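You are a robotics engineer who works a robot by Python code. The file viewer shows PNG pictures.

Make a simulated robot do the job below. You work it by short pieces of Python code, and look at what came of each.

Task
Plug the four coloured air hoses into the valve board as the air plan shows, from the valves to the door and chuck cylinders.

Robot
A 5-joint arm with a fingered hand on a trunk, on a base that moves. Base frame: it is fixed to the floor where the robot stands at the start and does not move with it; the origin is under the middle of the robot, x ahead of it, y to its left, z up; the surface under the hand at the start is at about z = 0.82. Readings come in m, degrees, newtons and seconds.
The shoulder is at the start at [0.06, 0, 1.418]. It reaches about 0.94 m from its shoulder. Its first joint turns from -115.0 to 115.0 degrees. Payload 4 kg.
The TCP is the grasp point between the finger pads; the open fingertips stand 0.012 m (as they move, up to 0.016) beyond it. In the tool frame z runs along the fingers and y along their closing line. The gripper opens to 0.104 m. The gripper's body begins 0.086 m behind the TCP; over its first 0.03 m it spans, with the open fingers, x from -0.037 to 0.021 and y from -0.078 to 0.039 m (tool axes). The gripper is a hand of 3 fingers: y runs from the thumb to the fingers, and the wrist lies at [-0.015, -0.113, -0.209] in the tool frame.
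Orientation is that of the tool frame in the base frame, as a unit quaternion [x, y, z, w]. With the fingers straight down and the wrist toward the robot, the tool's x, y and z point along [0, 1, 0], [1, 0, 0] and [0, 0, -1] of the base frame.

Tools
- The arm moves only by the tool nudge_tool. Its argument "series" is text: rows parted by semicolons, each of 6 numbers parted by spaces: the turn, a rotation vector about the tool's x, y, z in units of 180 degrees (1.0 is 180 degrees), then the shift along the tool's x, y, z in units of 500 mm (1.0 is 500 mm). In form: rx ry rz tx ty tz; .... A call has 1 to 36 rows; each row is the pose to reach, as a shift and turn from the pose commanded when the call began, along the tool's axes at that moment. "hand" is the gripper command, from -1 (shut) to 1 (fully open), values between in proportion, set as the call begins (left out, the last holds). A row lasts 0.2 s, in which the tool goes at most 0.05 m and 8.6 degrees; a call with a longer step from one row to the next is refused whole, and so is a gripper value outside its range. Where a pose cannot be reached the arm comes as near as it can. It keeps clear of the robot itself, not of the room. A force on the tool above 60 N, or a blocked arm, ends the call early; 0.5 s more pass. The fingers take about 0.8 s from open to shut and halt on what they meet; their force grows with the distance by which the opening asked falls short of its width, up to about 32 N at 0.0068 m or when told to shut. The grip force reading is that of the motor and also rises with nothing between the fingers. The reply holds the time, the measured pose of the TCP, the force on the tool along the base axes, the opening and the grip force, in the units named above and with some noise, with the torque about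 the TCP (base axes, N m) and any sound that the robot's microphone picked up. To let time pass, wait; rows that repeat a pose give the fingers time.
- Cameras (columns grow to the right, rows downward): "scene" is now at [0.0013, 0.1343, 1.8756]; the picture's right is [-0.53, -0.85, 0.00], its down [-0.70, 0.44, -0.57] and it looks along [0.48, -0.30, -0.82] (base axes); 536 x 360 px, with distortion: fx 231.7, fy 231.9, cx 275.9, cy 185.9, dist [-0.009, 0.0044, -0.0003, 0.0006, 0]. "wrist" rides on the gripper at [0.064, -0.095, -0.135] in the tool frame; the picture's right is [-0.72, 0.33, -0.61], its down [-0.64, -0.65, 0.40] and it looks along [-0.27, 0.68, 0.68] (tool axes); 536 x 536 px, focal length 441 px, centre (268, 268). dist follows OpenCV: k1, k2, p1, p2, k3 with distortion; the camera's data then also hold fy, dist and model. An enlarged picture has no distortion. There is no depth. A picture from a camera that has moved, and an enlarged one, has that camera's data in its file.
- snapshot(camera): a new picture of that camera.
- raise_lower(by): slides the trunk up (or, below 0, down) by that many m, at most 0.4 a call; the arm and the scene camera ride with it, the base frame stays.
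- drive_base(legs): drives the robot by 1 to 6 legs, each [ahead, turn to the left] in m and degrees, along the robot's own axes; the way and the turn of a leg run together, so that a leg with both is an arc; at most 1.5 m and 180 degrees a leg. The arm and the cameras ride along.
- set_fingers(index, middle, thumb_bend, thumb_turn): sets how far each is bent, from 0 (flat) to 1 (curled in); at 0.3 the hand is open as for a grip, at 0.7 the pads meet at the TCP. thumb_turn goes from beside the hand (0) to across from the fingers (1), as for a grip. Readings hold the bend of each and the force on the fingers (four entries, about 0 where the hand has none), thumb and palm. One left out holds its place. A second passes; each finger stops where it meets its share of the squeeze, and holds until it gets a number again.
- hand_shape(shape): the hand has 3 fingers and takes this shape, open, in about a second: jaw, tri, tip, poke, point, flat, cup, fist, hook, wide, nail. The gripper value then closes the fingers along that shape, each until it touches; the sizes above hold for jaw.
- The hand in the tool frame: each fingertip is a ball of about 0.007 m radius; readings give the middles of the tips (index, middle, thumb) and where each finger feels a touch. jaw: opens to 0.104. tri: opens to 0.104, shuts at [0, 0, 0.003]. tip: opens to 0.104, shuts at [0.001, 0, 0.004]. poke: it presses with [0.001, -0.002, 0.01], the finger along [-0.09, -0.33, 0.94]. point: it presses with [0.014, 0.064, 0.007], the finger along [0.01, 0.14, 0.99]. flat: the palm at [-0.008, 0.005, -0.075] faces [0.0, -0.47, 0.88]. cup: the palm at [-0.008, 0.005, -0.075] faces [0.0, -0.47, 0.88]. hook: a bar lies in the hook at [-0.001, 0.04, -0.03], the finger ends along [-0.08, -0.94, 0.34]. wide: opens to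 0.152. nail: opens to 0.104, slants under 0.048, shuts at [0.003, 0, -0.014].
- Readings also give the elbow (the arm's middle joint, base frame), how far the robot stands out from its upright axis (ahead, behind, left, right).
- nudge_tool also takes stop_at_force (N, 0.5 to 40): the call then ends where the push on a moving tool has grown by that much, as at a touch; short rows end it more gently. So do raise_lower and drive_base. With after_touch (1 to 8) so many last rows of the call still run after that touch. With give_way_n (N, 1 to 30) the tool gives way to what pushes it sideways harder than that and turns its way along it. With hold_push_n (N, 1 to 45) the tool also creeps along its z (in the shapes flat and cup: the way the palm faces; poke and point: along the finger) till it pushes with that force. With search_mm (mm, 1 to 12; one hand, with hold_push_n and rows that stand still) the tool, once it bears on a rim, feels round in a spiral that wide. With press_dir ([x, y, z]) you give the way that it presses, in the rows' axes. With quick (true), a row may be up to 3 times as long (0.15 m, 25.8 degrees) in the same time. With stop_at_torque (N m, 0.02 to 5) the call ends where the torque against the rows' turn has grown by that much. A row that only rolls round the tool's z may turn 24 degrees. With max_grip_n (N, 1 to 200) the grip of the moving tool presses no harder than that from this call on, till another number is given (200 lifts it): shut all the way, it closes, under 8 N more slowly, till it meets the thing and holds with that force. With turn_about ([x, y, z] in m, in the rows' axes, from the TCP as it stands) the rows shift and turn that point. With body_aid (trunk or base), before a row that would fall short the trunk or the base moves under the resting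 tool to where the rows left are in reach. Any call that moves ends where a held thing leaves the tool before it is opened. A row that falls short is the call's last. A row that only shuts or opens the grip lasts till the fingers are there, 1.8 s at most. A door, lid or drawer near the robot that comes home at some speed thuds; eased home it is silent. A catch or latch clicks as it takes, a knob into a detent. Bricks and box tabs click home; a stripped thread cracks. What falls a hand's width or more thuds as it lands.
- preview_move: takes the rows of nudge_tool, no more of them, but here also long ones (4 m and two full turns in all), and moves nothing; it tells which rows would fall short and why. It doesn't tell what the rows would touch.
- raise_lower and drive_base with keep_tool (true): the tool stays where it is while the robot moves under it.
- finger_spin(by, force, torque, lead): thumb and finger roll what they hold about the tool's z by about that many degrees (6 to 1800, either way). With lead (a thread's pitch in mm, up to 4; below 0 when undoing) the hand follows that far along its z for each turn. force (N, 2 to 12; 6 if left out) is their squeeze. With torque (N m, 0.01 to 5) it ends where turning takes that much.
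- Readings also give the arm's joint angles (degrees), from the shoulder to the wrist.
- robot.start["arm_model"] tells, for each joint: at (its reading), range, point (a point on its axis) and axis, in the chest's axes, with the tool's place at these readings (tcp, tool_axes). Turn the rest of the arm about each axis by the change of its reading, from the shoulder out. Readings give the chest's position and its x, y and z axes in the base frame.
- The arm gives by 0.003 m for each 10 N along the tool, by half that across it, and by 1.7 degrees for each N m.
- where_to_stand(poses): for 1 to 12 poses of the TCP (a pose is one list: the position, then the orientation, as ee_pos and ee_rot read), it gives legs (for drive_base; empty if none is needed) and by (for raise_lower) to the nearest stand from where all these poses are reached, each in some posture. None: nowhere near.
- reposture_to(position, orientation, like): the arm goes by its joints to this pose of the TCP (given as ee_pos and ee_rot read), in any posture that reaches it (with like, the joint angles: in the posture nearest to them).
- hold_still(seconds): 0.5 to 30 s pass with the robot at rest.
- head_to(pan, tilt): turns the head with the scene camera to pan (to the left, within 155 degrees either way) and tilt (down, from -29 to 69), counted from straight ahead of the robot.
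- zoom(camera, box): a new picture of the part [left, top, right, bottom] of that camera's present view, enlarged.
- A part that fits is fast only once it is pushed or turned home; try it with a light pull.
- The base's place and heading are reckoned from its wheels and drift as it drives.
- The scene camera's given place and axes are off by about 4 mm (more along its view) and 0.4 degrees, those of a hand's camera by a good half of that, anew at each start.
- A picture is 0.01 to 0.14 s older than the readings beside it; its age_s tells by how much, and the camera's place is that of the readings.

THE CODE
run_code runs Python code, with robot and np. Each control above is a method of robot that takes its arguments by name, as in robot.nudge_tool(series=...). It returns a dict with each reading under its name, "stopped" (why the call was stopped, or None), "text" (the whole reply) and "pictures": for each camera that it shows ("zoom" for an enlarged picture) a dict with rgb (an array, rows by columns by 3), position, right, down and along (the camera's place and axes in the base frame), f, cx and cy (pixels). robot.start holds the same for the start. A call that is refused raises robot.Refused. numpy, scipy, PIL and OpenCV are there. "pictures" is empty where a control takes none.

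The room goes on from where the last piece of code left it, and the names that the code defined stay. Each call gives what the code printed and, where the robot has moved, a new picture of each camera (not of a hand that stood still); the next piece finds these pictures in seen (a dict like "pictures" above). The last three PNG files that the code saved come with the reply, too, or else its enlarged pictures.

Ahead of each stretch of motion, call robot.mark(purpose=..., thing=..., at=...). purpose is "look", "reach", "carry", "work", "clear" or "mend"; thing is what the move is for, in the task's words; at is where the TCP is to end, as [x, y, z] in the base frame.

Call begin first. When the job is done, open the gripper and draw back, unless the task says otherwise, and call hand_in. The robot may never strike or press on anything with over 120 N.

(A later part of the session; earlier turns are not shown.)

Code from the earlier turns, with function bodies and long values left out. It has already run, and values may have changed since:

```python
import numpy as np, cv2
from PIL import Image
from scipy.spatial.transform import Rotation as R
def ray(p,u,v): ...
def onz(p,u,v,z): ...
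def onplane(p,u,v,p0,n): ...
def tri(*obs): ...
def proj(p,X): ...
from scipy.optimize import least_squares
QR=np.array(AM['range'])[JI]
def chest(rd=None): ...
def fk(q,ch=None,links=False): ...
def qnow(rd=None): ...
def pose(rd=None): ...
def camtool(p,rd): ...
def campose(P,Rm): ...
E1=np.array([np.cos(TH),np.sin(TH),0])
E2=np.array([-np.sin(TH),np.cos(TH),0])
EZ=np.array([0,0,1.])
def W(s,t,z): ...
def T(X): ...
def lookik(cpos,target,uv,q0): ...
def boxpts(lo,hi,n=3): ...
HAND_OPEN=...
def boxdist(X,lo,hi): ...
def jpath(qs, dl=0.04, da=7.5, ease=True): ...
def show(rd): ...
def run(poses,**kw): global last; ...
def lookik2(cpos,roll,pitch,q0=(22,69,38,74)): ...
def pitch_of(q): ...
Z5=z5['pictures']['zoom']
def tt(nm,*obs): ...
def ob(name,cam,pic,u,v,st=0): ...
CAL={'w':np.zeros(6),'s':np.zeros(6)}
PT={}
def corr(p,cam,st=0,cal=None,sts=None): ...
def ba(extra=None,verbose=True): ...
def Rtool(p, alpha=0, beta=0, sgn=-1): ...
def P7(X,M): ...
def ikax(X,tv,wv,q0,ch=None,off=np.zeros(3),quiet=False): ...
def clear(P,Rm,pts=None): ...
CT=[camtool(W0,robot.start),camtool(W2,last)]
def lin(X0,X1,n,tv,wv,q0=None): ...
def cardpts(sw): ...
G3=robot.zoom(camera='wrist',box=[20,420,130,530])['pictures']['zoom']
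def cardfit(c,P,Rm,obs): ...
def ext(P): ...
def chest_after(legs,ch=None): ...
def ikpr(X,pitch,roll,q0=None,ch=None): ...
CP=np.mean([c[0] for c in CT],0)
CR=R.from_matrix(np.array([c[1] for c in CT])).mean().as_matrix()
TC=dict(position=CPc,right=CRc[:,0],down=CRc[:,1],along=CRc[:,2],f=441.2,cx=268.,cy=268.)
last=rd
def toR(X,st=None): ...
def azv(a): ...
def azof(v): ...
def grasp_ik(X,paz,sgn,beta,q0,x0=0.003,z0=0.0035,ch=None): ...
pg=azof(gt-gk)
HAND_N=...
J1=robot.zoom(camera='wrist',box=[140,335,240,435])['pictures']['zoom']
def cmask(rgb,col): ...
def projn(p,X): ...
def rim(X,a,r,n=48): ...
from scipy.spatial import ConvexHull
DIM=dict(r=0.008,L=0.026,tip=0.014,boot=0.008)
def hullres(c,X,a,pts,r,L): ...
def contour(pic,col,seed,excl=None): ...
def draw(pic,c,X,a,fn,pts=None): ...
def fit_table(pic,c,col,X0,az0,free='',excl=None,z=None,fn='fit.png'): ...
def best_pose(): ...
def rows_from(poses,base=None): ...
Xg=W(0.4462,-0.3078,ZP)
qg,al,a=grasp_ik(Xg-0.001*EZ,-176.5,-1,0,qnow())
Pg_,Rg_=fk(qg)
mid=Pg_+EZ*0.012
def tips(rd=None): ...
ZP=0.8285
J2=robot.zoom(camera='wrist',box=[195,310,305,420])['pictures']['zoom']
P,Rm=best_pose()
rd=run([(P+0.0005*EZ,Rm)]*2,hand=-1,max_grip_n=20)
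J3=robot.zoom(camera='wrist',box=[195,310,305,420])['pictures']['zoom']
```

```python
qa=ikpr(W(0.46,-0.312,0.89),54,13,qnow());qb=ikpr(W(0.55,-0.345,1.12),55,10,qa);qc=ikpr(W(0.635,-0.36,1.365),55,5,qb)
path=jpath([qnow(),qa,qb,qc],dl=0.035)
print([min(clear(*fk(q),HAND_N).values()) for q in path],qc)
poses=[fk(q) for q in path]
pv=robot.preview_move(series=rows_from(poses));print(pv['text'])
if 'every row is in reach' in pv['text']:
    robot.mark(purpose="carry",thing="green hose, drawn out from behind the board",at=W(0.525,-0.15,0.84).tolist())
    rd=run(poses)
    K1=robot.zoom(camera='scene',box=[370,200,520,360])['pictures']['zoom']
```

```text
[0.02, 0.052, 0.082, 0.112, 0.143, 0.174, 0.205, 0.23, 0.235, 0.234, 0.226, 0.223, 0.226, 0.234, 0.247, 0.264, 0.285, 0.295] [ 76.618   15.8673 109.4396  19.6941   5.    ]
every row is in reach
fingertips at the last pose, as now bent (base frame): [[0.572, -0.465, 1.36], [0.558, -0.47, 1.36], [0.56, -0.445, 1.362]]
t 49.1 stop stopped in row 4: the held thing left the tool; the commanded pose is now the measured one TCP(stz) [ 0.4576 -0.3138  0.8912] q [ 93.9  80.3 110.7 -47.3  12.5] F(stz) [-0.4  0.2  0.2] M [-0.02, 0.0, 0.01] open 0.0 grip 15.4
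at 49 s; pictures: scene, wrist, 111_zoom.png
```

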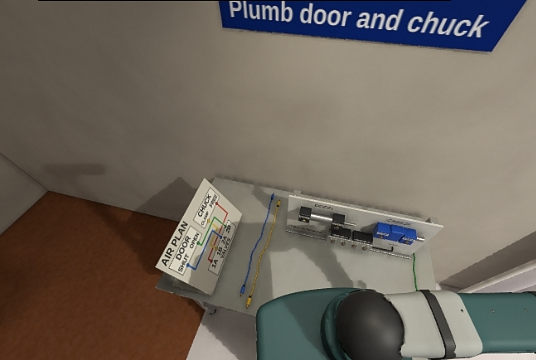

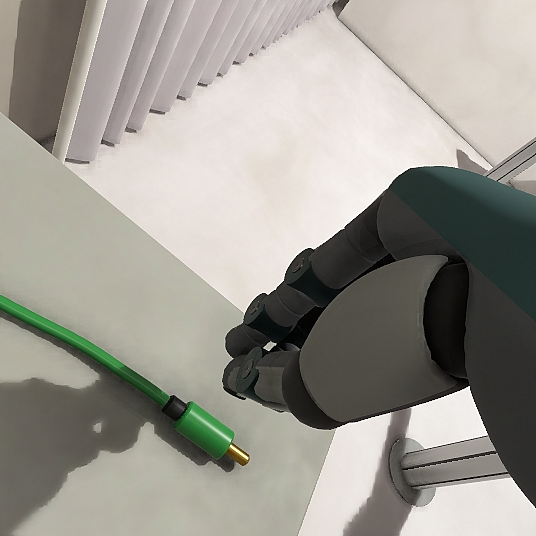

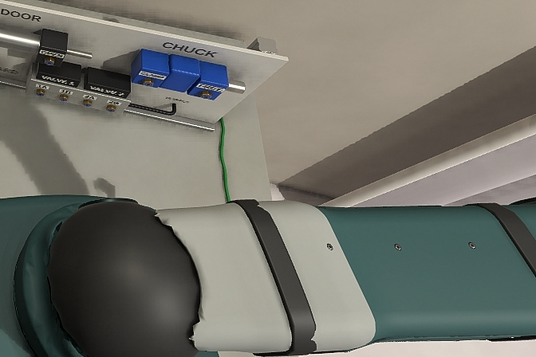

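```python
J4=robot.zoom(camera='wrist',box=[155,380,265,490])['pictures']['zoom']
Xg,pg=fit_table(J4,corr(J4,'w'),'green',Xg,pg,'',fn='c.png')
robot.mark(purpose="mend",thing="green hose plug that slipped out",at=Xg.tolist())
rd=robot.hand_shape(shape='nail');last=rd;print(rd['text'])
```

```text
green [ 0.4478 -0.3056  0.8285] az -177.8 r,L 0.0075 0.027 inl 0.75
t: 50.0
ee_pos: [0.4014, -0.3833, 0.8907]
ee_rot: [0.997, -0.032, 0.065, -0.011]
ft_force: [0.6, 0.6, 0.2]
moment: [-0.01, 0.03, -0.01]
opening: 0.0943
grasp_force: 0.0
shape: nail
bend: [0.33, 0.91, 0.34, 0.98]
finger forces: [0.1, 0.0, 0.1, 0.1, 0.1, 0.1]
fingertips: [[0.0006, 0.0543, 0.0043], [-0.0088, -0.0056, -0.0442], [-0.0001, -0.0518, 0.0039]]
joint angles: [93.9, 80.4, 0.0, 110.7, 0.0, -47.3, 12.5]
elbow: [0.3711, -0.3035, 1.4534]
trunk travel left (down, up): [-0.948, 0.042]
robot x, y, heading: [0.2749, 0.0258, 9.9]
stands out: [0.286, 0.286, 0.326, 0.488]
chest position: [0.2739, 0.0252, 1.4353]
chest axes: [[0.9844, 0.1762, 0.0], [-0.1762, 0.9844, 0.0001], [0.0, -0.0001, 1.0]]
head pan, tilt: [-4.9, 52.0]
at 50 s; pictures: scene, wrist, c.png
```

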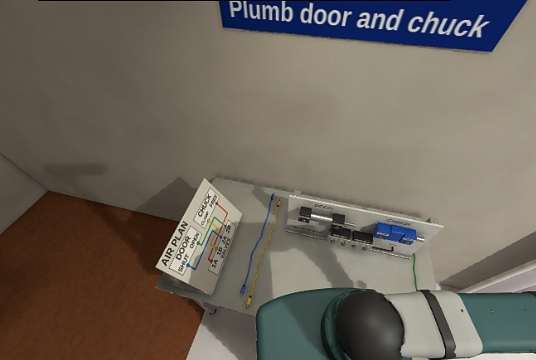

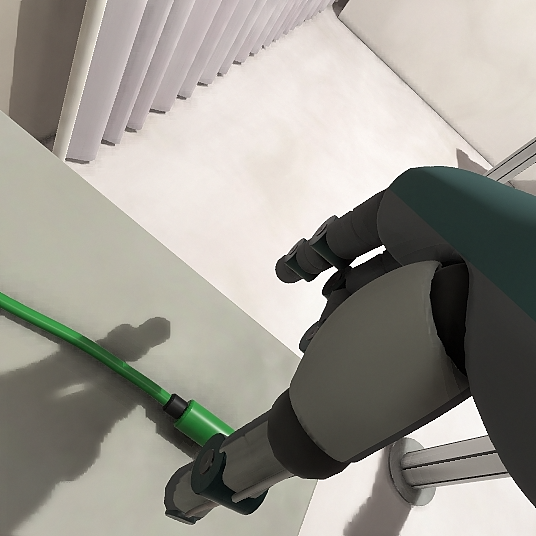

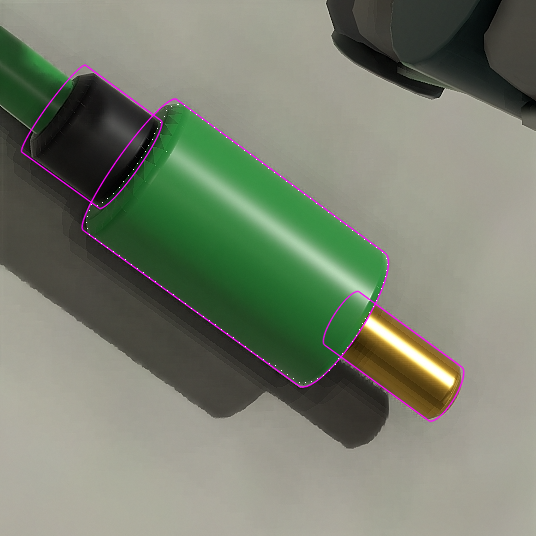

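```python
qg,al,a=grasp_ik(Xg+0.024*EZ,pg,-1,0,qnow(),x0=-0.001,z0=0.0);print(al)
path=jpath([qnow(),qg],dl=0.012,da=3)
rd=run([fk(q) for q in path],hand=-0.48);print(rd['fingertips'],rd['bend']);print(tips())
J5=robot.zoom(camera='wrist',box=[170,270,340,440])['pictures']['zoom']
```

```text
-9.182687391369809
t 51.6 stop None TCP(stz) [ 0.4459 -0.3036  0.8516] q [ 95.5  87.9 106.2 -51.9  14.9] F(stz) [-0.1  0.8  0. ] M [-0.02, 0.02, -0.02] open 0.0297 grip 7.9
[[0.0015, 0.0218, -0.0145], [-0.0096, -0.0043, -0.0467], [0.0018, -0.0246, -0.0152]] [0.71, 0.93, 0.5, 1.0]
[[ 0.4479 -0.326   0.8678]
 [ 0.4308 -0.3007  0.8979]
 [ 0.4462 -0.2797  0.8687]]
at 52 s; pictures: scene, wrist, 119_zoom.png
```

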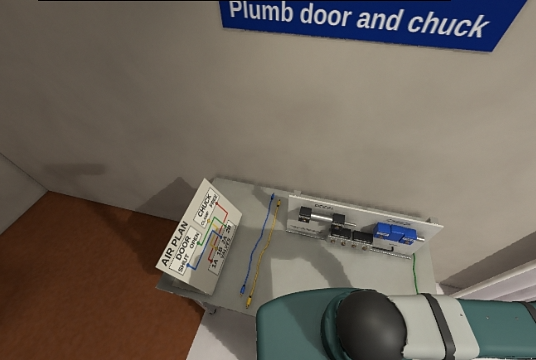

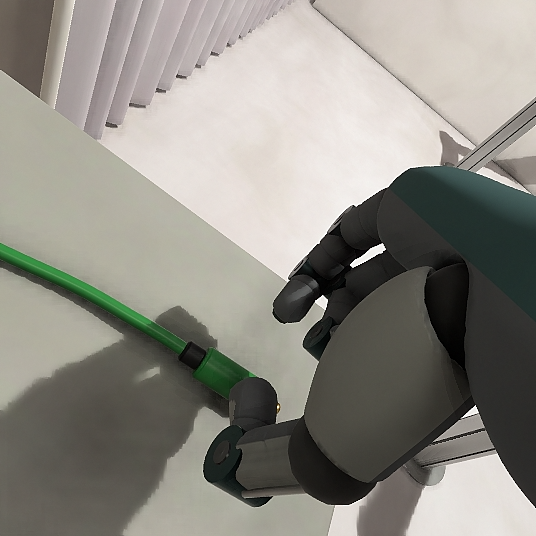

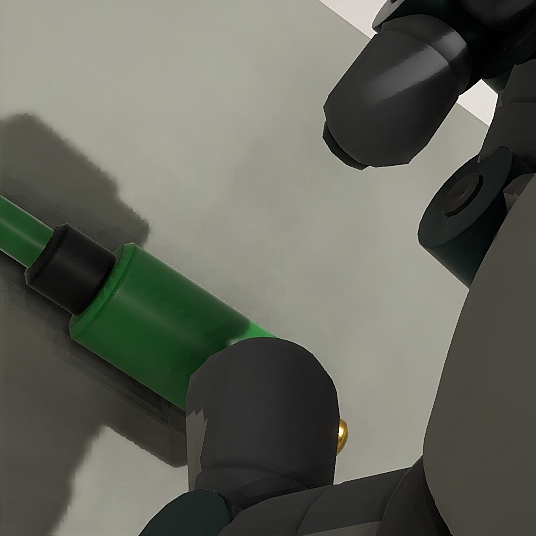

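```python
NOFF=np.array([0.0018,-0.0014,-0.015])
def nail_ik(X,paz,sgn,beta,q0,ch=None,off=None):
    y=Rtool(azv(paz),0,beta,sgn)[:,1]
    q=ikax(X,[0,1,0],y,q0,ch,off=NOFF if off is None else off);a=fk(q,ch)[1].T@azv(paz)
    return q,np.degrees(np.arcsin(a[2]))
qg,al=nail_ik(Xg-0.002*EZ,pg,-1,0,qnow());Pg_,Rg_=fk(qg)
P=best_pose()[0];mid=Pg_+EZ*0.011
rd=run([(P+(mid-P)*k,Rg_) for k in [0.5,1.0]])
rd=run([(mid+(Pg_-mid)*k,Rg_) for k in [0.33,0.66,1.0]],stop_at_force=2.5)
print(T(Pg_),T(best_pose()[0]));print(tips(),rd['finger forces'],rd.get('touch'))
J6=robot.zoom(camera='wrist',box=[190,270,340,420])['pictures']['zoom']
```

```text
t 52.5 stop None TCP(stz) [ 0.446  -0.3069  0.821 ] q [ 95.5  93.2 100.  -51.4  15.2] F(stz) [ 0.5 -0.   0.1] M [0.0, 0.01, -0.01] open 0.0272 grip 0.1
t 53.9 stop stopped in row 3: the force on the tool changed by as much as was asked; the commanded pose now lies on the row's line, as far along as the tool got TCP(stz) [ 0.4466 -0.3085  0.8134] q [ 95.5  94.5  98.3 -51.   15.2] F(stz) [ 0.2 -0.2  1. ] M [0.02, -0.03, -0.02] open 0.0273 grip 0.0
[ 0.4485 -0.307   0.8114] [ 0.4472 -0.3083  0.8127]
[[ 0.447  -0.3301  0.8273]
 [ 0.43   -0.3044  0.8572]
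 [ 0.4466 -0.287   0.8279]] [0.1, 0.1, 0.1, 0.0, 0.8, 0.0] [None, None, [-0.0031, -0.0242, -0.0081]]
at 54 s; pictures: scene, wrist, 128_zoom.png
```

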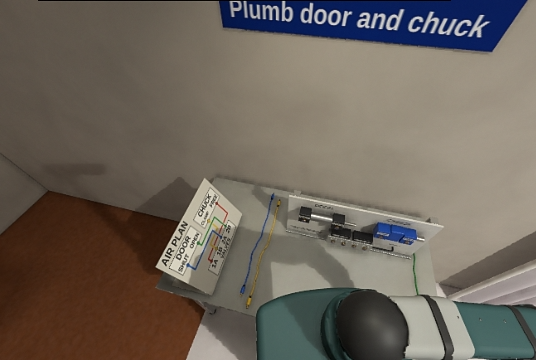

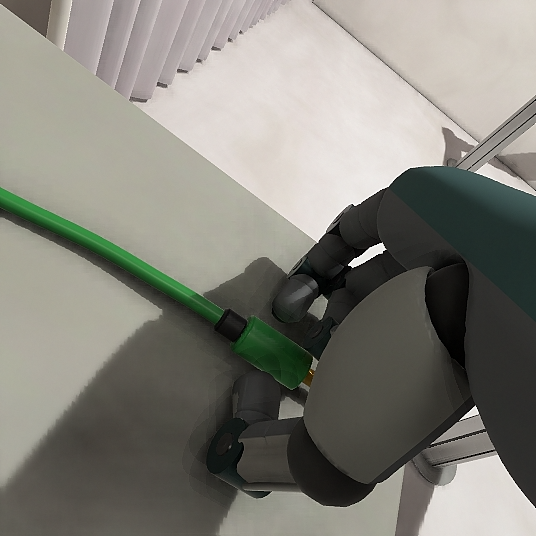

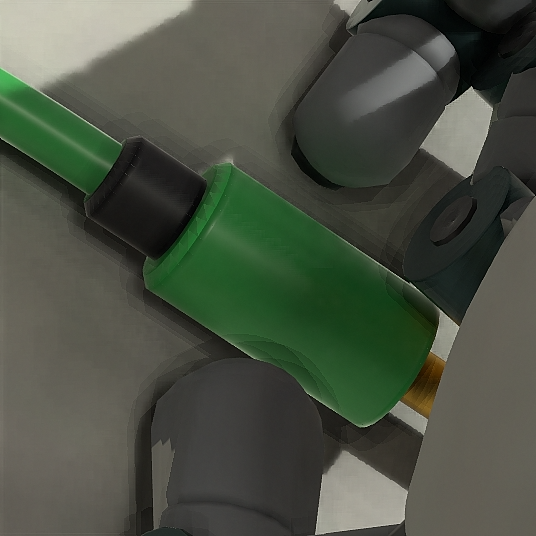

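```python
P,Rm=best_pose()
rd=run([(P+0.002*E2,Rm)]*3,hand=-1,max_grip_n=6,hold_push_n=3);print(rd['text']);print(tips())
J7=robot.zoom(camera='wrist',box=[190,270,340,420])['pictures']['zoom']
```

```text
t 55.0 stop None TCP(stz) [ 0.4474 -0.3066  0.8135] q [ 95.4  94.6  98.5 -51.3  15.3] F(stz) [-0.4 -0.4  2.6] M [-0.02, 0.0, -0.02] open 0.0116 grip 6.1
t: 55.0
ee_pos: [0.3915, -0.3753, 0.8135]
ee_rot: [0.995, -0.064, 0.081, 0.009]
ft_force: [-0.5, -0.3, 2.6]
mean force: [-0.27, 0.35, 1.41]
moment: [-0.02, 0.0, -0.02]
opening: 0.0116
grasp_force: 6.1
shape: nail
bend: [0.74, 0.93, 0.5, 1.0]
finger forces: [3.2, 0.4, 0.1, 0.1, 1.8, 0.0]
fingertips: [[0.0029, 0.0109, -0.0132], [-0.0096, -0.0043, -0.0467], [0.0033, -0.0164, -0.0148]]
touch: [[0.0028, 0.0083, -0.0107], [-0.0094, 0.007, -0.0238], [0.0015, -0.0093, -0.0143]]
joint angles: [95.4, 94.6, 0.0, 98.5, 0.0, -51.3, 15.3]
elbow: [0.3615, -0.3002, 1.3703]
joints allow a turn about the tool's z of: [0.0, 0.0]
trunk travel left (down, up): [-0.948, 0.042]
robot x, y, heading: [0.2749, 0.0258, 9.9]
stands out: [0.286, 0.286, 0.326, 0.468]
chest position: [0.2739, 0.0254, 1.4354]
chest axes: [[0.9844, 0.1761, 0.0], [-0.1761, 0.9844, 0.0], [0.0, 0.0, 1.0]]
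head pan, tilt: [-4.9, 52.0]
[[ 0.4492 -0.3166  0.8275]
 [ 0.4309 -0.3019  0.8584]
 [ 0.4484 -0.2893  0.829 ]]
at 55 s; pictures: scene, wrist, 134_zoom.png
```

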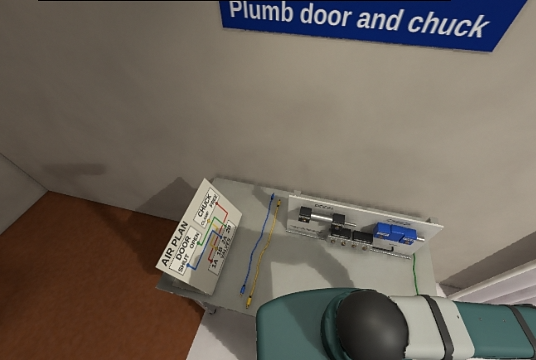

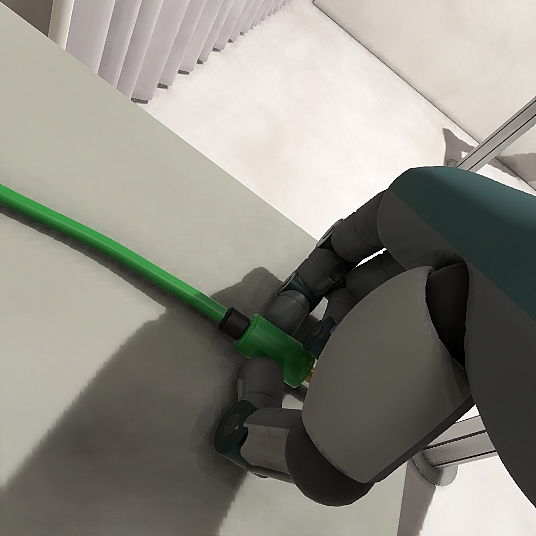

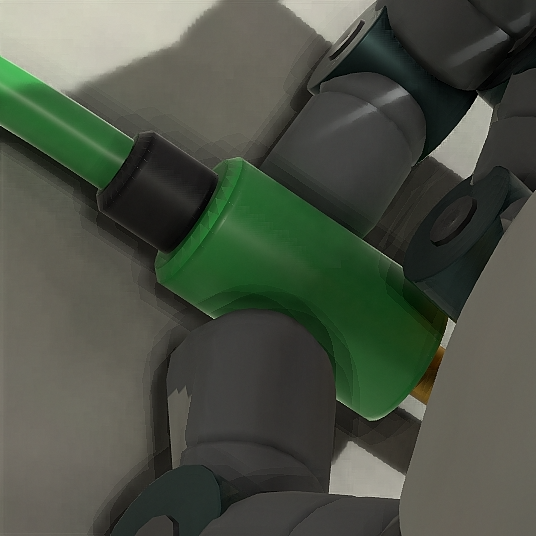

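```python
P,Rm=best_pose()
rd=run([(P+k*EZ,Rm) for k in [0.006,0.014,0.022,0.03]])
print(rd['fingertips'],rd.get('touch'),rd['finger forces'])
if not rd['stopped']:
    P,Rm=best_pose()
    rd=run([(P+k*EZ,Rm) for k in [0.005,0.01,0.015]],hand=-1,max_grip_n=15);print(rd['fingertips'],rd.get('touch'),rd['finger forces'])
def fit_hand(pic,col,x0,excl=None,fn='fit.png',prior=None):
    # plug pose in the tool frame: centre (3) and direction (yaw, alpha)
    c=dict(TC);c.update(f=pic['f'],cx=pic['cx'],cy=pic['cy'])
    X0,a0=np.array(x0[0],float),np.array(x0[1],float)
    pts=contour(pic,col,proj(c,X0),excl)
    def un(x):
        a=a0+np.array([0,x[3],x[4]])*50;return X0+x[:3],a/np.linalg.norm(a)
    x=np.zeros(5)
    for fs in [10,3,1.2]:
        x=least_squares(lambda x:np.r_[hullres(c,*un(x),pts,DIM['r'],DIM['L'])+0.5,x/0.003],x,loss='cauchy',f_scale=fs,x_scale=1e-3).x
    X,a=un(x);e=hullres(c,X,a,pts,DIM['r'],DIM['L']);print('in hand',X,a,'alpha',np.degrees(np.arcsin(a[2])).round(1),'yaw',np.degrees(np.arcsin(a[1])).round(1),'inl',(abs(e)<2).mean().round(2))
    draw(pic,c,X,a,fn,pts);return X,a
def settc():
    global CP,CR,TC
    CP=np.mean([c[0] for c in CT],0);CR=R.from_matrix(np.array([c[1] for c in CT])).mean().as_matrix()
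    CPc=CP+CR@CAL['w'][:3];CRc=CR@R.from_rotvec(CAL['w'][3:]).as_matrix()
    TC=dict(position=CPc,right=CRc[:,0],down=CRc[:,1],along=CRc[:,2],f=441.2,cx=268.,cy=268.)
def run(poses,**kw):
    global last
    rd=robot.nudge_tool(series=rows_from(poses),**kw);last=rd;show(rd)
    CT.append(camtool(robot.snapshot(camera='wrist')['pictures']['wrist'],rd))
    return rd
J8=robot.zoom(camera='wrist',box=[205,285,325,405])['pictures']['zoom']
fit_hand(J7,'green',([0,-0.003,-0.015],[-1,0,-0.15]),fn='a.png')
hX,ha=fit_hand(J8,'green',([0,-0.003,-0.015],[-1,0,-0.15]),fn='b.png')
```

```text
t 56.3 stop None TCP(stz) [ 0.4452 -0.3052  0.8425] q [ 95.5  89.6 104.3 -52.2  15.3] F(stz) [ 0.6 -0.2 -1.1] M [0.0, 0.0, 0.0] open 0.0089 grip 5.9
[[0.0029, 0.0109, -0.0132], [-0.009, -0.0037, -0.058], [0.0028, -0.014, -0.0158]] [[0.0031, 0.0057, -0.014], None, [0.0023, -0.0073, -0.014]] [6.3, 0.0, 0.1, 0.1, 6.3, 0.1]
t 57.2 stop None TCP(stz) [ 0.4463 -0.3059  0.856 ] q [ 95.4  87.2 106.8 -52.3  15.3] F(stz) [-0.1  0.5  0.3] M [-0.02, 0.03, 0.01] open 0.0079 grip 15.2
[[0.0028, 0.0096, -0.0127], [-0.0084, -0.0019, -0.0579], [0.0028, -0.014, -0.0158]] [[0.0028, 0.0054, -0.014], None, [0.003, -0.0096, -0.0139]] [14.5, 0.0, 0.1, 0.1, 14.4, 0.1]
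in hand [ 0.0003 -0.0011 -0.0153] [-0.9445 -0.0995 -0.3131] alpha -18.2 yaw -5.7 inl 0.39
in hand [-0.0004  0.0011 -0.0136] [-0.9519 -0.0333 -0.3045] alpha -17.7 yaw -1.9 inl 0.44
at 57 s; pictures: scene, wrist, a.png, b.png
```

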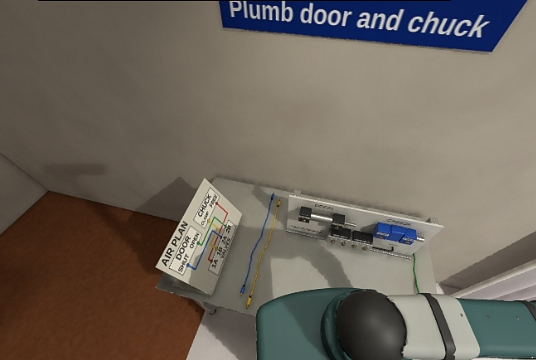

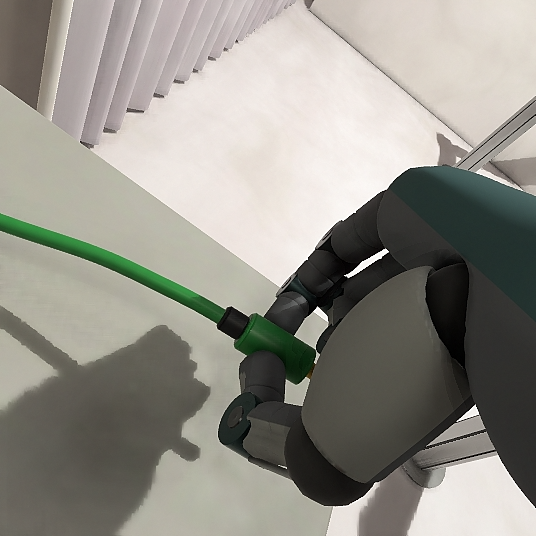

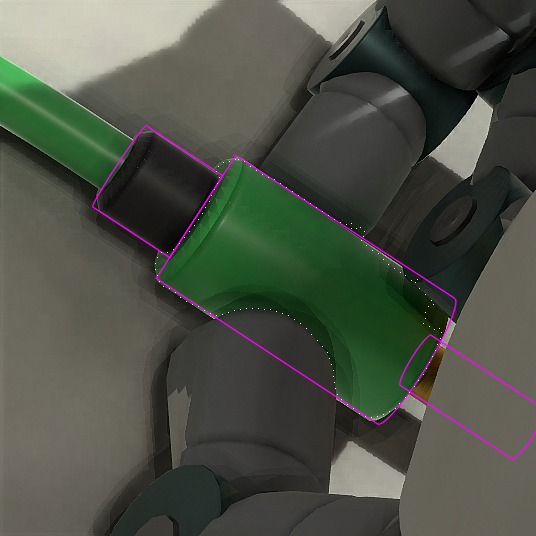

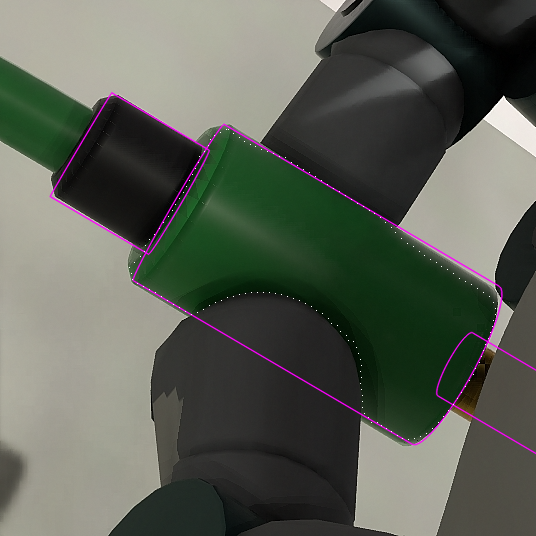

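```python
NOFF=np.array([0.0028,-0.002,-0.0142])
Xp=W(0.475,-0.32,ZP)
qp,al=nail_ik(Xp-0.002*EZ,-131,-1,0,[90,90,100,-50,-20]);print(qp,al)
qp1,_=nail_ik(Xp+0.03*EZ,-131,-1,0,qp)
path=jpath([qnow(),qp1],dl=0.03,da=7)
print([T(fk(q)[0]+fk(q)[1]@NOFF).round(3).tolist() for q in path])
robot.mark(purpose="carry",thing="green hose plug, set straight in the pinch for the valve",at=fk(qp)[0].tolist())
rd=run([fk(q) for q in path],hand=-1,max_grip_n=6)
if not rd['stopped']:
    P=best_pose()[0];Pg_,Rg_=fk(qp)
    rd=run([(P+(Pg_-P)*k,Rg_) for k in np.linspace(0,1,7)[1:]],stop_at_force=4)
    print(T(Pg_),T(best_pose()[0]));print(tips(),rd['finger forces'],rd.get('touch'))
J9=robot.zoom(camera='wrist',box=[205,285,325,405])['pictures']['zoom']
```

```text
[ 88.7958  95.1444  94.9784 -53.234  -36.3894] 23.91260823093074
[[0.449, -0.304, 0.871], [0.452, -0.305, 0.869], [0.455, -0.306, 0.867], [0.458, -0.308, 0.865], [0.461, -0.309, 0.863], [0.464, -0.311, 0.862], [0.467, -0.314, 0.861], [0.47, -0.316, 0.86], [0.473, -0.319, 0.859], [0.475, -0.32, 0.859]]
t 60.2 stop None TCP(stz) [ 0.4687 -0.3264  0.8448] q [ 88.9  90.  101.4 -54.4 -36.7] F(stz) [-0.5 -0.4  0.4] M [-0.02, 0.0, -0.01] open 0.008 grip 6.0
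t 62.0 stop None TCP(stz) [ 0.4691 -0.3287  0.8167] q [ 88.9  94.7  95.4 -53.3 -36.7] F(stz) [-0.9 -0.7  3.9] M [0.01, -0.06, 0.0] open 0.0056 grip 5.8
[ 0.4711 -0.3276  0.8147] [ 0.4725 -0.3284  0.8172]
[[ 0.4842 -0.3261  0.8276]
 [ 0.4817 -0.3149  0.8751]
 [ 0.4682 -0.3129  0.8294]] [8.6, 0.0, 0.0, 0.1, 5.0, 0.2] [[0.0058, 0.0062, -0.0099], None, [0.0024, -0.0091, -0.0137]]
at 62 s; pictures: scene, wrist, 153_zoom.png
```

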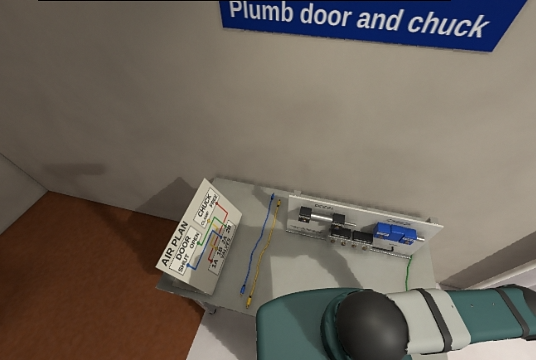

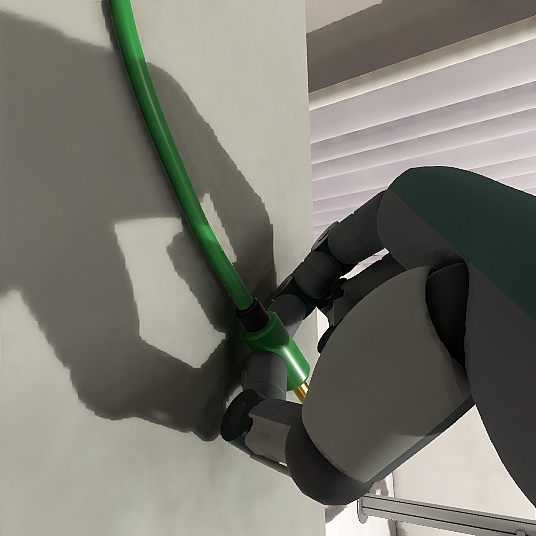

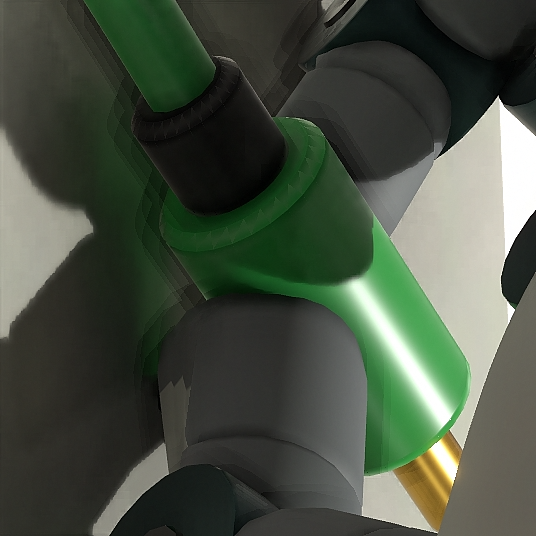

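```python
def body_pts(X,a,r,L,b):
    return np.vstack([rim(X+a*s*(L/2-b*(1-np.sin(t))),a,r-b*(1-np.cos(t)),40) for s in (1,-1) for t in (0,np.pi/4,np.pi/2)])
DIM['b']=0.001
def hullres(c,X,a,pts,r,L,b=None):
    uv=projn(c,body_pts(X,a,r,L,DIM['b'] if b is None else b));eq=ConvexHull(uv).equations
    return (pts@eq[:,:2].T+eq[:,2]).max(1)
for pic,col,X0,az0 in [(J4,'green',Xg,pg),(J2,'green',W(0.4468,-0.3075,ZP),-176.5),(G3,'red',W(0.4021,0.3149,ZP),97)]:
    c=corr(pic,'w');pts=contour(pic,col,proj(c,X0));x=np.r_[X0[:2],az0/1000,0.0075,0.027,0.001]
    for fs in [3,1]:
        x=least_squares(lambda x:hullres(c,np.r_[x[:2],ZP],azv(x[2]*1000),pts,*x[3:])+0.5,x,loss='cauchy',f_scale=fs,x_scale=1e-3).x
    print(x[3:]*1000,(abs(hullres(c,np.r_[x[:2],ZP],azv(x[2]*1000),pts,*x[3:]))<2).mean())
P,Rm=best_pose()
rd=run([(P+k*EZ,Rm) for k in [0.001,0.002,0.006,0.014,0.024]],hand=-1,max_grip_n=14);print(rd['fingertips'],rd.get('touch'),rd['finger forces'])
J10=robot.zoom(camera='wrist',box=[205,290,325,410])['pictures']['zoom']
```

```text
[ 7.4828 25.9904 -0.    ] 0.7877094972067039
[ 7.481  26.1848 -0.0666] 0.7126696832579186
[ 7.4705 27.8734  1.2977] 0.8495575221238938
t 65.3 stop None TCP(stz) [ 0.4701 -0.3265  0.8409] q [ 88.8  90.7 100.4 -54.2 -36.5] F(stz) [-0.2  0.9  1.2] M [0.03, -0.03, -0.02] open 0.0035 grip 14.1
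[[0.004, 0.0072, -0.0132], [-0.0093, -0.002, -0.0582], [0.0035, -0.0121, -0.0165]] [[0.004, 0.0048, -0.0137], None, [0.0013, -0.0094, -0.0144]] [11.3, 0.1, 0.0, 0.0, 12.0, 0.1]
at 65 s; pictures: scene, wrist, 159_zoom.png
```

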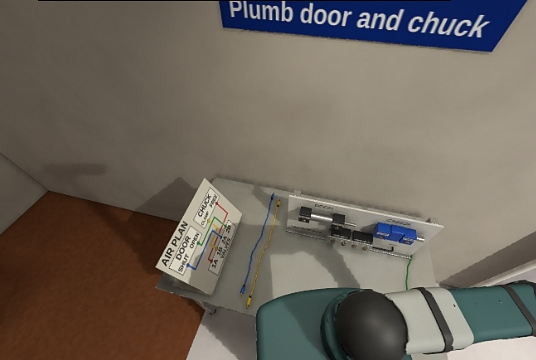

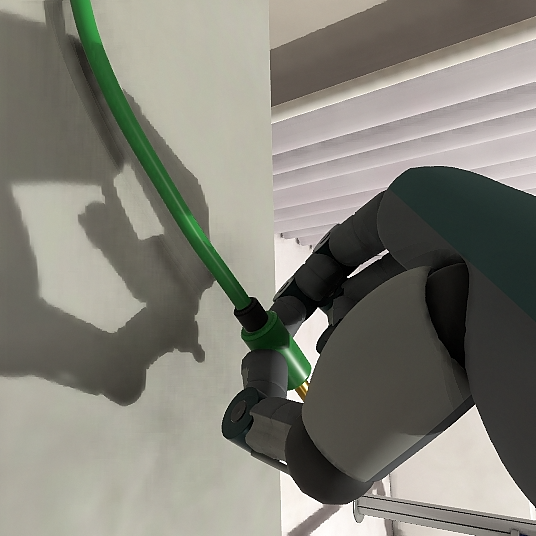

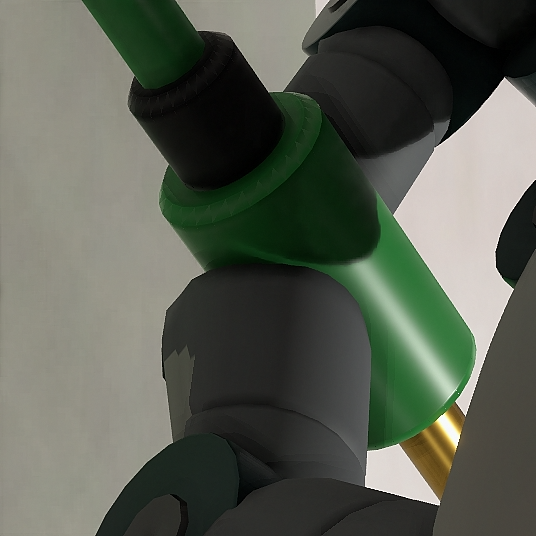

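```python
DIM.update(L=0.028,b=0.0013,tip=0.013,boot=0.009);settc()
def draw(pic,c,X,a,fn,pts=None):
    im=pic['rgb'].copy();L=DIM['L']
    sets=[body_pts(X,a,DIM['r'],L,DIM['b']),body_pts(X+a*(L/2+DIM['tip']/2),a,0.003,DIM['tip'],0.0007),body_pts(X-a*(L/2+DIM['boot']/2),a,0.005,DIM['boot'],0.001)]
    for S_ in sets:
        uv=projn(c,S_)-0.5;h=uv[ConvexHull(uv).vertices]
        cv2.polylines(im,[(h*16).astype(np.int32)],True,(255,0,255),1,cv2.LINE_AA,4)
    cv2.polylines(im,[((projn(c,rim(X-a*L/2,a,DIM['r']-DIM['b']))-0.5)*16).astype(np.int32)],True,(0,255,255),1,cv2.LINE_AA,4)
    if pts is not None:
        for u,v in pts[::3]: im[int(v),int(u)]=(255,255,255)
    Image.fromarray(im).save(fn)
def fit_hand(pic,col,X0,al0,sgn=-1,excl=None,fn='fit.png',pin=None,tippts=None):
    c=dict(TC);c.update(f=pic['f'],cx=pic['cx'],cy=pic['cy'])
    X0=np.array(X0,float);pts=contour(pic,col,proj(c,X0),excl)
    def un(x):
        al,yw=x[3]*50,x[4]*50
        return x[:3],np.array([sgn*np.cos(al)*np.cos(yw),np.sin(yw),np.sin(al)*np.cos(yw)])
    def f(x):
        X,a=un(x);r=list(hullres(c,X,a,pts,DIM['r'],DIM['L'])+0.5)
        if pin is not None:
            d=np.array(pin)-X;d-=a*(d@a);r+=list(np.repeat(d/0.002,4))
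        r+=[x[4]*50/0.07]*4
        if tippts is not None:
            uv=projn(c,body_pts(X+a*(DIM['L']/2+DIM['tip']/2),a,0.003,DIM['tip'],0.0007));eq=ConvexHull(uv).equations
            r+=list(np.repeat((np.array(tippts,float)@eq[:,:2].T+eq[:,2]).max(1),8))
        return np.array(r)
    best=None
    for da in [-10,0,10]:
        x=np.r_[X0,np.radians(al0+da)/50,0]
        for fs in [8,3,1.2]: s=least_squares(f,x,loss='cauchy',f_scale=fs,x_scale=1e-3);x=s.x
        if best is None or s.cost<best.cost: best=s
    X,a=un(best.x);e=hullres(c,X,a,pts,DIM['r'],DIM['L']);tip=X+a*(DIM['L']/2+DIM['tip'])
    print('in hand',X,'tip',tip,'alpha',np.degrees(np.arcsin(a[2])).round(1),'yaw',np.degrees(np.arcsin(a[1])).round(1),'inl',(abs(e)<2).mean().round(2))
    draw(pic,c,X,a,fn,pts);return X,a
fit_hand(J7,'green',[0,-0.002,-0.015],-9,fn='a.png',pin=[0.003,-0.002,-0.014])
hX,ha=fit_hand(J10,'green',[0,-0.002,-0.014],22,fn='b.png',pin=[0.003,-0.0023,-0.014],tippts=[(403,446),(436,498),(459,405),(465,414)])
```

```text
in hand [-0.0004  0.0013 -0.0131] tip [-0.0259 -0.0018 -0.0213] alpha -17.5 yaw -6.6 inl 0.32
in hand [-0.0002  0.0007 -0.0144] tip [-0.0262 -0.0018 -0.0077] alpha 14.4 yaw -5.3 inl 0.46
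at 65 s; pictures: a.png, b.png
```

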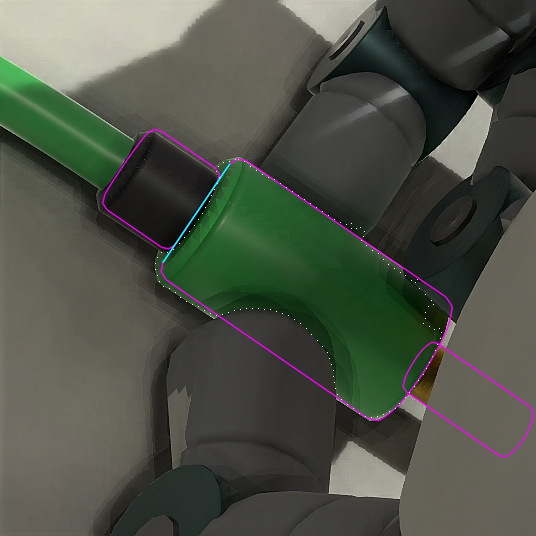

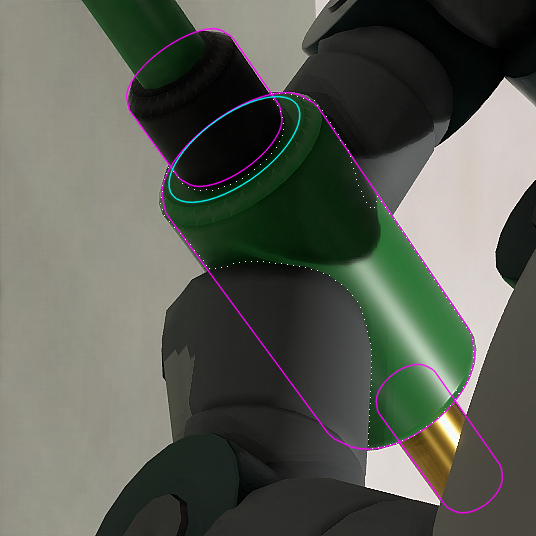

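```python
def contour(pic,col,seed,excl=None):
    m=cmask(pic['rgb'],col)
    if excl is not None:
        yy,xx=np.mgrid[:m.shape[0],:m.shape[1]];m[excl(xx,yy)]=0
    n,lab=cv2.connectedComponents(m)
    ys,xs=np.nonzero(m);i=np.argmin((xs-seed[0])**2+(ys-seed[1])**2);k=(lab==lab[ys[i],xs[i]]).astype(np.uint8)
    cs=max(cv2.findContours(k,cv2.RETR_EXTERNAL,cv2.CHAIN_APPROX_NONE)[0],key=len)[:,0,:].astype(float)+0.5
    eq=ConvexHull(cs).equations;d=(cs@eq[:,:2].T+eq[:,2]).max(1)
    return cs[d>-1.8][::2]
def fit_hand(pic,col,X0,al0,sgn=-1,excl=None,fn='fit.png',pin=None,tippts=None,bootpts=None,bodypts=None):
    c=dict(TC);c.update(f=pic['f'],cx=pic['cx'],cy=pic['cy'])
    X0=np.array(X0,float);pts=contour(pic,col,proj(c,X0),excl) if bodypts is None else np.array(bodypts,float).repeat(8,0)
    def un(x):
        al,yw=x[3]*50,x[4]*50
        return x[:3],np.array([sgn*np.cos(al)*np.cos(yw),np.sin(yw),np.sin(al)*np.cos(yw)])
    def part(S_,p):
        eq=ConvexHull(projn(c,S_)).equations;return list(np.repeat((np.array(p,float)@eq[:,:2].T+eq[:,2]).max(1),8))
    def f(x):
        X,a=un(x);r=list(hullres(c,X,a,pts,DIM['r'],DIM['L'])+0.7)
        if pin is not None:
            d=np.array(pin)-X;d-=a*(d@a);r+=list(np.repeat(d/0.0015,6))
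        r+=[x[4]*50/0.07]*6
        if tippts is not None: r+=part(body_pts(X+a*(DIM['L']/2+DIM['tip']/2),a,0.003,DIM['tip'],0.0007),tippts)
        if bootpts is not None: r+=part(body_pts(X-a*(DIM['L']/2+DIM['boot']/2),a,0.005,DIM['boot'],0.001),bootpts)
        return np.array(r)
    best=None
    for da in [-10,0,10]:
        x=np.r_[X0,np.radians(al0+da)/50,0]
        for fs in [8,3,1.5]: s=least_squares(f,x,loss='cauchy',f_scale=fs,x_scale=1e-3);x=s.x
        if best is None or s.cost<best.cost: best=s
    X,a=un(best.x);e=hullres(c,X,a,pts,DIM['r'],DIM['L']);tip=X+a*(DIM['L']/2+DIM['tip'])
    print('in hand',X,'tip',tip,'alpha',np.degrees(np.arcsin(a[2])).round(1),'yaw',np.degrees(np.arcsin(a[1])).round(1),'inl',(abs(e)<2).mean().round(2))
    draw(pic,c,X,a,fn,pts);return X,a
for pic,col,X0,az0 in [(J4,'green',Xg,pg),(J2,'green',W(0.4468,-0.3075,ZP),-176.5),(G3,'red',W(0.4021,0.3149,ZP),97)]:
    c=corr(pic,'w');pts=contour(pic,col,proj(c,X0));x=np.r_[X0[:2],az0/1000,0.0075,0.028,0.0013]
    for fs in [3,1]:
        x=least_squares(lambda x:hullres(c,np.r_[x[:2],ZP],azv(x[2]*1000),pts,*x[3:])+0.7,x,loss='cauchy',f_scale=fs,x_scale=1e-3).x
    print(x[3:]*1000,(abs(hullres(c,np.r_[x[:2],ZP],azv(x[2]*1000),pts,*x[3:]))<2).mean())
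draw(J4,corr(J4,'w'),Xg,azv(pg),'c.png')
fit_hand(J7,'green',[0,-0.002,-0.015],-9,fn='a.png',pin=[0.003,-0.002,-0.014])
hX,ha=fit_hand(J10,'green',[0,-0.002,-0.014],22,fn='b.png',pin=[0.003,-0.0023,-0.014],tippts=[(403,446),(436,498),(459,405),(465,414)])
```

```text
[ 7.5026 27.4493  0.9202] 0.9281045751633987
[ 7.5778 27.5963  1.0974] 0.8176638176638177
[ 7.4992 28.1879  1.5087] 0.9646464646464646
in hand [ 0.0008  0.     -0.0143] tip [-0.0259  0.0003 -0.0184] alpha -8.7 yaw 0.5 inl 0.81
in hand [ 0.0004 -0.0003 -0.0156] tip [-0.0254 -0.002  -0.0081] alpha 16.1 yaw -3.7 inl 0.93
at 65 s; pictures: c.png, a.png, b.png
```

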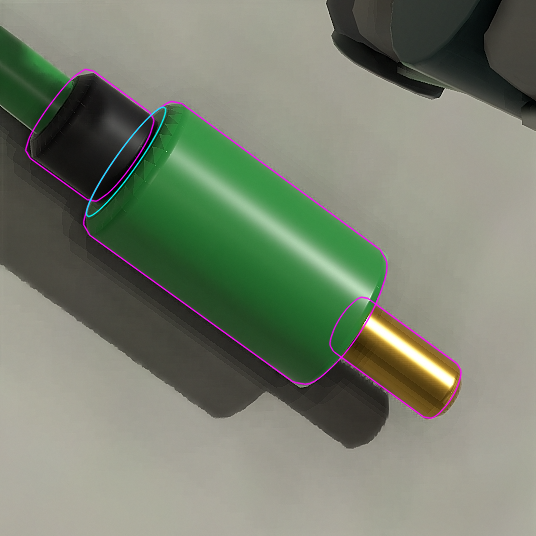

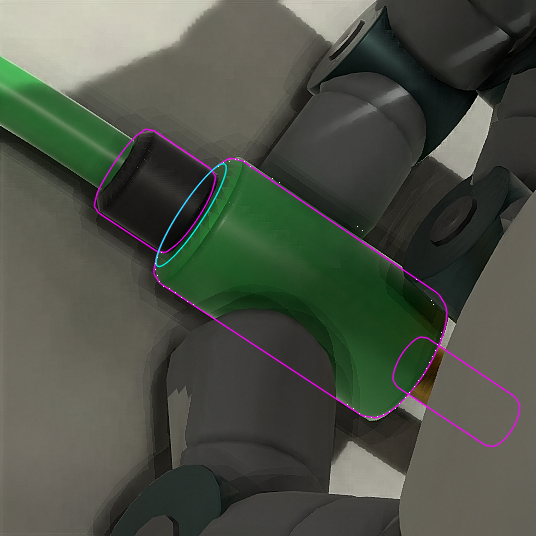

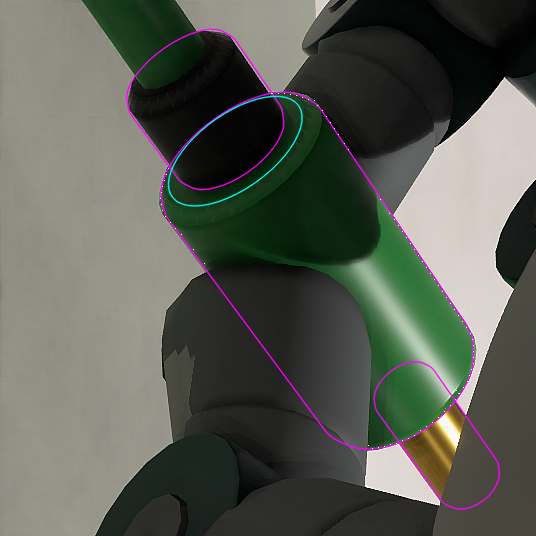

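```python
def ikpr(X,pitch,roll,q0=None,ch=None,off=np.zeros(3)):
    def f(x):
        q=np.r_[x,roll];P,Rm=fk(q,ch);return np.r_[(P+Rm@off-X)*5,(pitch_of(q)-pitch)/57]
    s=least_squares(f,np.clip((qnow() if q0 is None else np.array(q0))[:4],QR[:4,0]+1.1,QR[:4,1]-1.1),bounds=(QR[:4,0]+1,QR[:4,1]-1))
    if s.cost>1e-7: print('IK miss',s.cost,s.x)
    return np.r_[s.x,roll]
def via(lst,q0=None,ch=None):
    q=qnow() if q0 is None else q0;out=[q]
    for s,t,z,p,r in lst:
        q=ikpr(W(s,t,z),p,r,q,ch,off=NOFF);out.append(q)
    return out
HAND_P=np.vstack([boxpts([-0.005,0.003,-0.022],[0.011,0.018,-0.006]),boxpts([-0.005,-0.021,-0.022],[0.011,-0.006,-0.006]),boxpts([-0.02,0.0,-0.06],[0.012,0.045,-0.024]),boxpts([-0.008,-0.045,-0.06],[0.012,-0.02,-0.02]),boxpts([-0.028,-0.06,-0.086],[0.024,0.04,-0.06]),HAND_OPEN[81:]])
def go(qs,dl=0.04,da=7.5,minc=0.015,pts=None,**kw):
    path=jpath(qs,dl,da);poses=[fk(q) for q in path]
    cl=[min(clear(*p,HAND_P if pts is None else pts).values()) for p in poses];print(len(path),'rows; clearance',cl)
    if min(cl)<minc: print('NOT RUN');return None
    for i in range(0,len(poses),36):
        pv=robot.preview_move(series=rows_from(poses[i:i+36]))
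        if 'every row is in reach' not in pv['text']: print('NOT RUN',pv['text']);return None
        rd=run(poses[i:i+36],**kw)
        if rd['stopped']: break
    return rd
robot.mark(purpose="carry",thing="green hose to valve port 2B",at=(toR(PT['2B'])-0.015*E1).tolist())
qs=via([(0.52,-0.345,1.0,50,-42),(0.60,-0.36,1.2,42,-55),(0.68,-0.365,1.385,35,-75)])
print(np.round(qs))
rd=go(qs,dl=0.035)
K1=robot.zoom(camera='scene',box=[370,180,520,330])['pictures']['zoom']
```

```text
[[ 89.  91. 100. -54. -36.]
 [ 84.  65. 115. -40. -42.]
 [ 76.  35. 125. -28. -55.]
 [ 69.  16. 118.  -9. -75.]]
18 rows; clearance [0.039, 0.071, 0.103, 0.135, 0.167, 0.194, 0.185, 0.181, 0.178, 0.179, 0.182, 0.189, 0.199, 0.213, 0.23, 0.25, 0.272, 0.282]
t 69.5 stop None TCP(stz) [ 0.6756 -0.3798  1.3786] q [ 69.6  15.3 118.8  -9.  -75.1] F(stz) [-0.5 -0.2  0.5] M [-0.04, 0.02, 0.0] open 0.0033 grip 13.6
at 70 s; pictures: scene, wrist, 166_zoom.png
```

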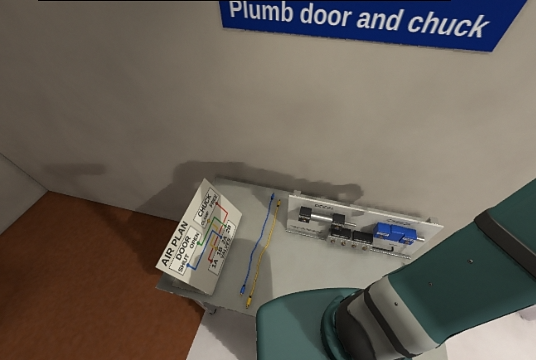

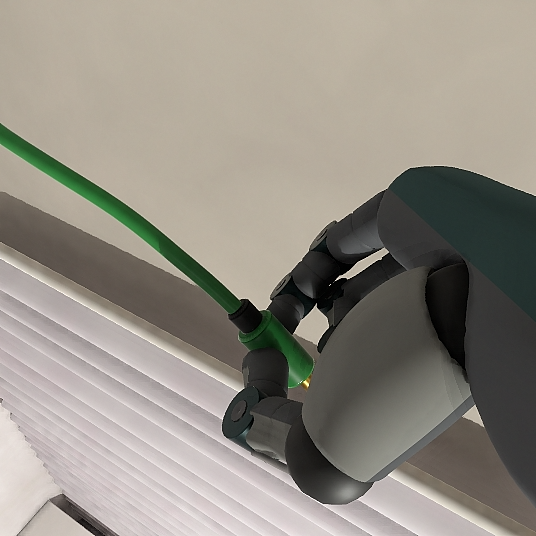

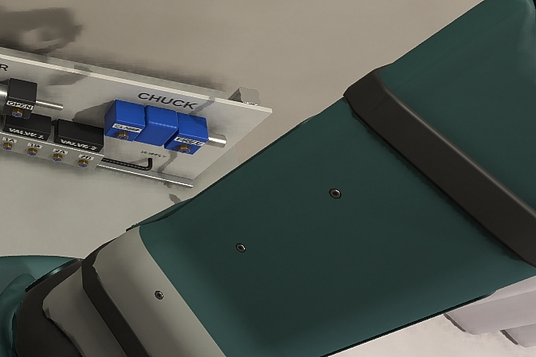

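```python
J11=robot.zoom(camera='wrist',box=[205,290,325,410])['pictures']['zoom']
print(last['fingertips'],last['touch'])
hX,ha=fit_hand(J11,'green',[0,-0.002,-0.014],10,fn='b.png',pin=[0.003,-0.0023,-0.014])
P,Rm=best_pose();print('plug dir',T(Rm@ha),'centre',T(P+Rm@hX))
cw=corr(seen['wrist'],'w');o=cw['position']
for uv in [(240,305),(150,228),(0,132)]:
    o,d=ray(cw,*uv);print(uv,[T(o+d*k).round(3).tolist() for k in (0.12,0.14,0.16)])
```

```text
[[0.0032, 0.0081, -0.0123], [-0.0092, -0.0019, -0.0587], [0.0035, -0.0121, -0.0165]] [[0.0043, 0.0058, -0.0129], None, [0.0029, -0.0095, -0.0146]]
in hand [ 0.0016  0.0002 -0.0154] tip [-0.0252 -0.0002 -0.0119] alpha 7.5 yaw -0.8 inl 0.86
plug dir [ 0.1304 -0.6914  0.7106] centre [ 0.6772 -0.3664  1.3864]
(240, 305) [[0.655, -0.323, 1.384], [0.666, -0.338, 1.377], [0.678, -0.353, 1.371]]
(150, 228) [[0.653, -0.307, 1.357], [0.664, -0.319, 1.346], [0.675, -0.332, 1.335]]
(0, 132) [[0.639, -0.284, 1.329], [0.648, -0.292, 1.313], [0.657, -0.3, 1.297]]
at 73 s; pictures: b.png
```

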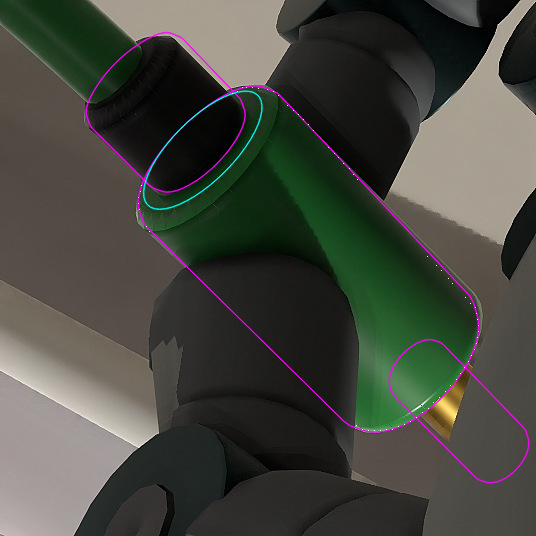

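```python
qs=via([(0.685,-0.335,1.325,36,-78),(0.685,-0.20,1.22,40,-88),(0.665,-0.07,1.115,48,-96),(0.645,-0.01,1.02,55,-98)])
print(np.round(qs))
P,Rm=fk(qs[-1]);cam=campose(P,Rm);print({k:proj(cam,toR(PT[k])).round(0) for k in ['1A','1B','2A','2B']})
rd=go(qs,dl=0.03)
W8=robot.snapshot(camera='wrist')['pictures']['wrist']
```

```text
[[ 70.  15. 119.  -9. -75.]
 [ 67.  20. 124. -18. -78.]
 [ 55.  28. 140. -38. -88.]
 [ 40.  46. 145. -53. -96.]
 [ 31.  64. 139. -58. -98.]]
{'1A': array([316., 162.]), '1B': array([274., 213.]), '2A': array([232., 264.]), '2B': array([191., 316.])}
19 rows; clearance [0.267, 0.238, 0.21, 0.186, 0.168, 0.152, 0.138, 0.126, 0.113, 0.101, 0.093, 0.085, 0.08, 0.077, 0.073, 0.077, 0.087, 0.084, 0.085]
t 79.9 stop None TCP(stz) [ 0.6512 -0.0172  1.0144] q [ 31.2  63.4 139.7 -58.5 -98.2] F(stz) [ 0.9 -0.1 -0.1] M [0.0, -0.03, 0.02] open 0.0044 grip 13.9
at 80 s; pictures: scene, wrist
```

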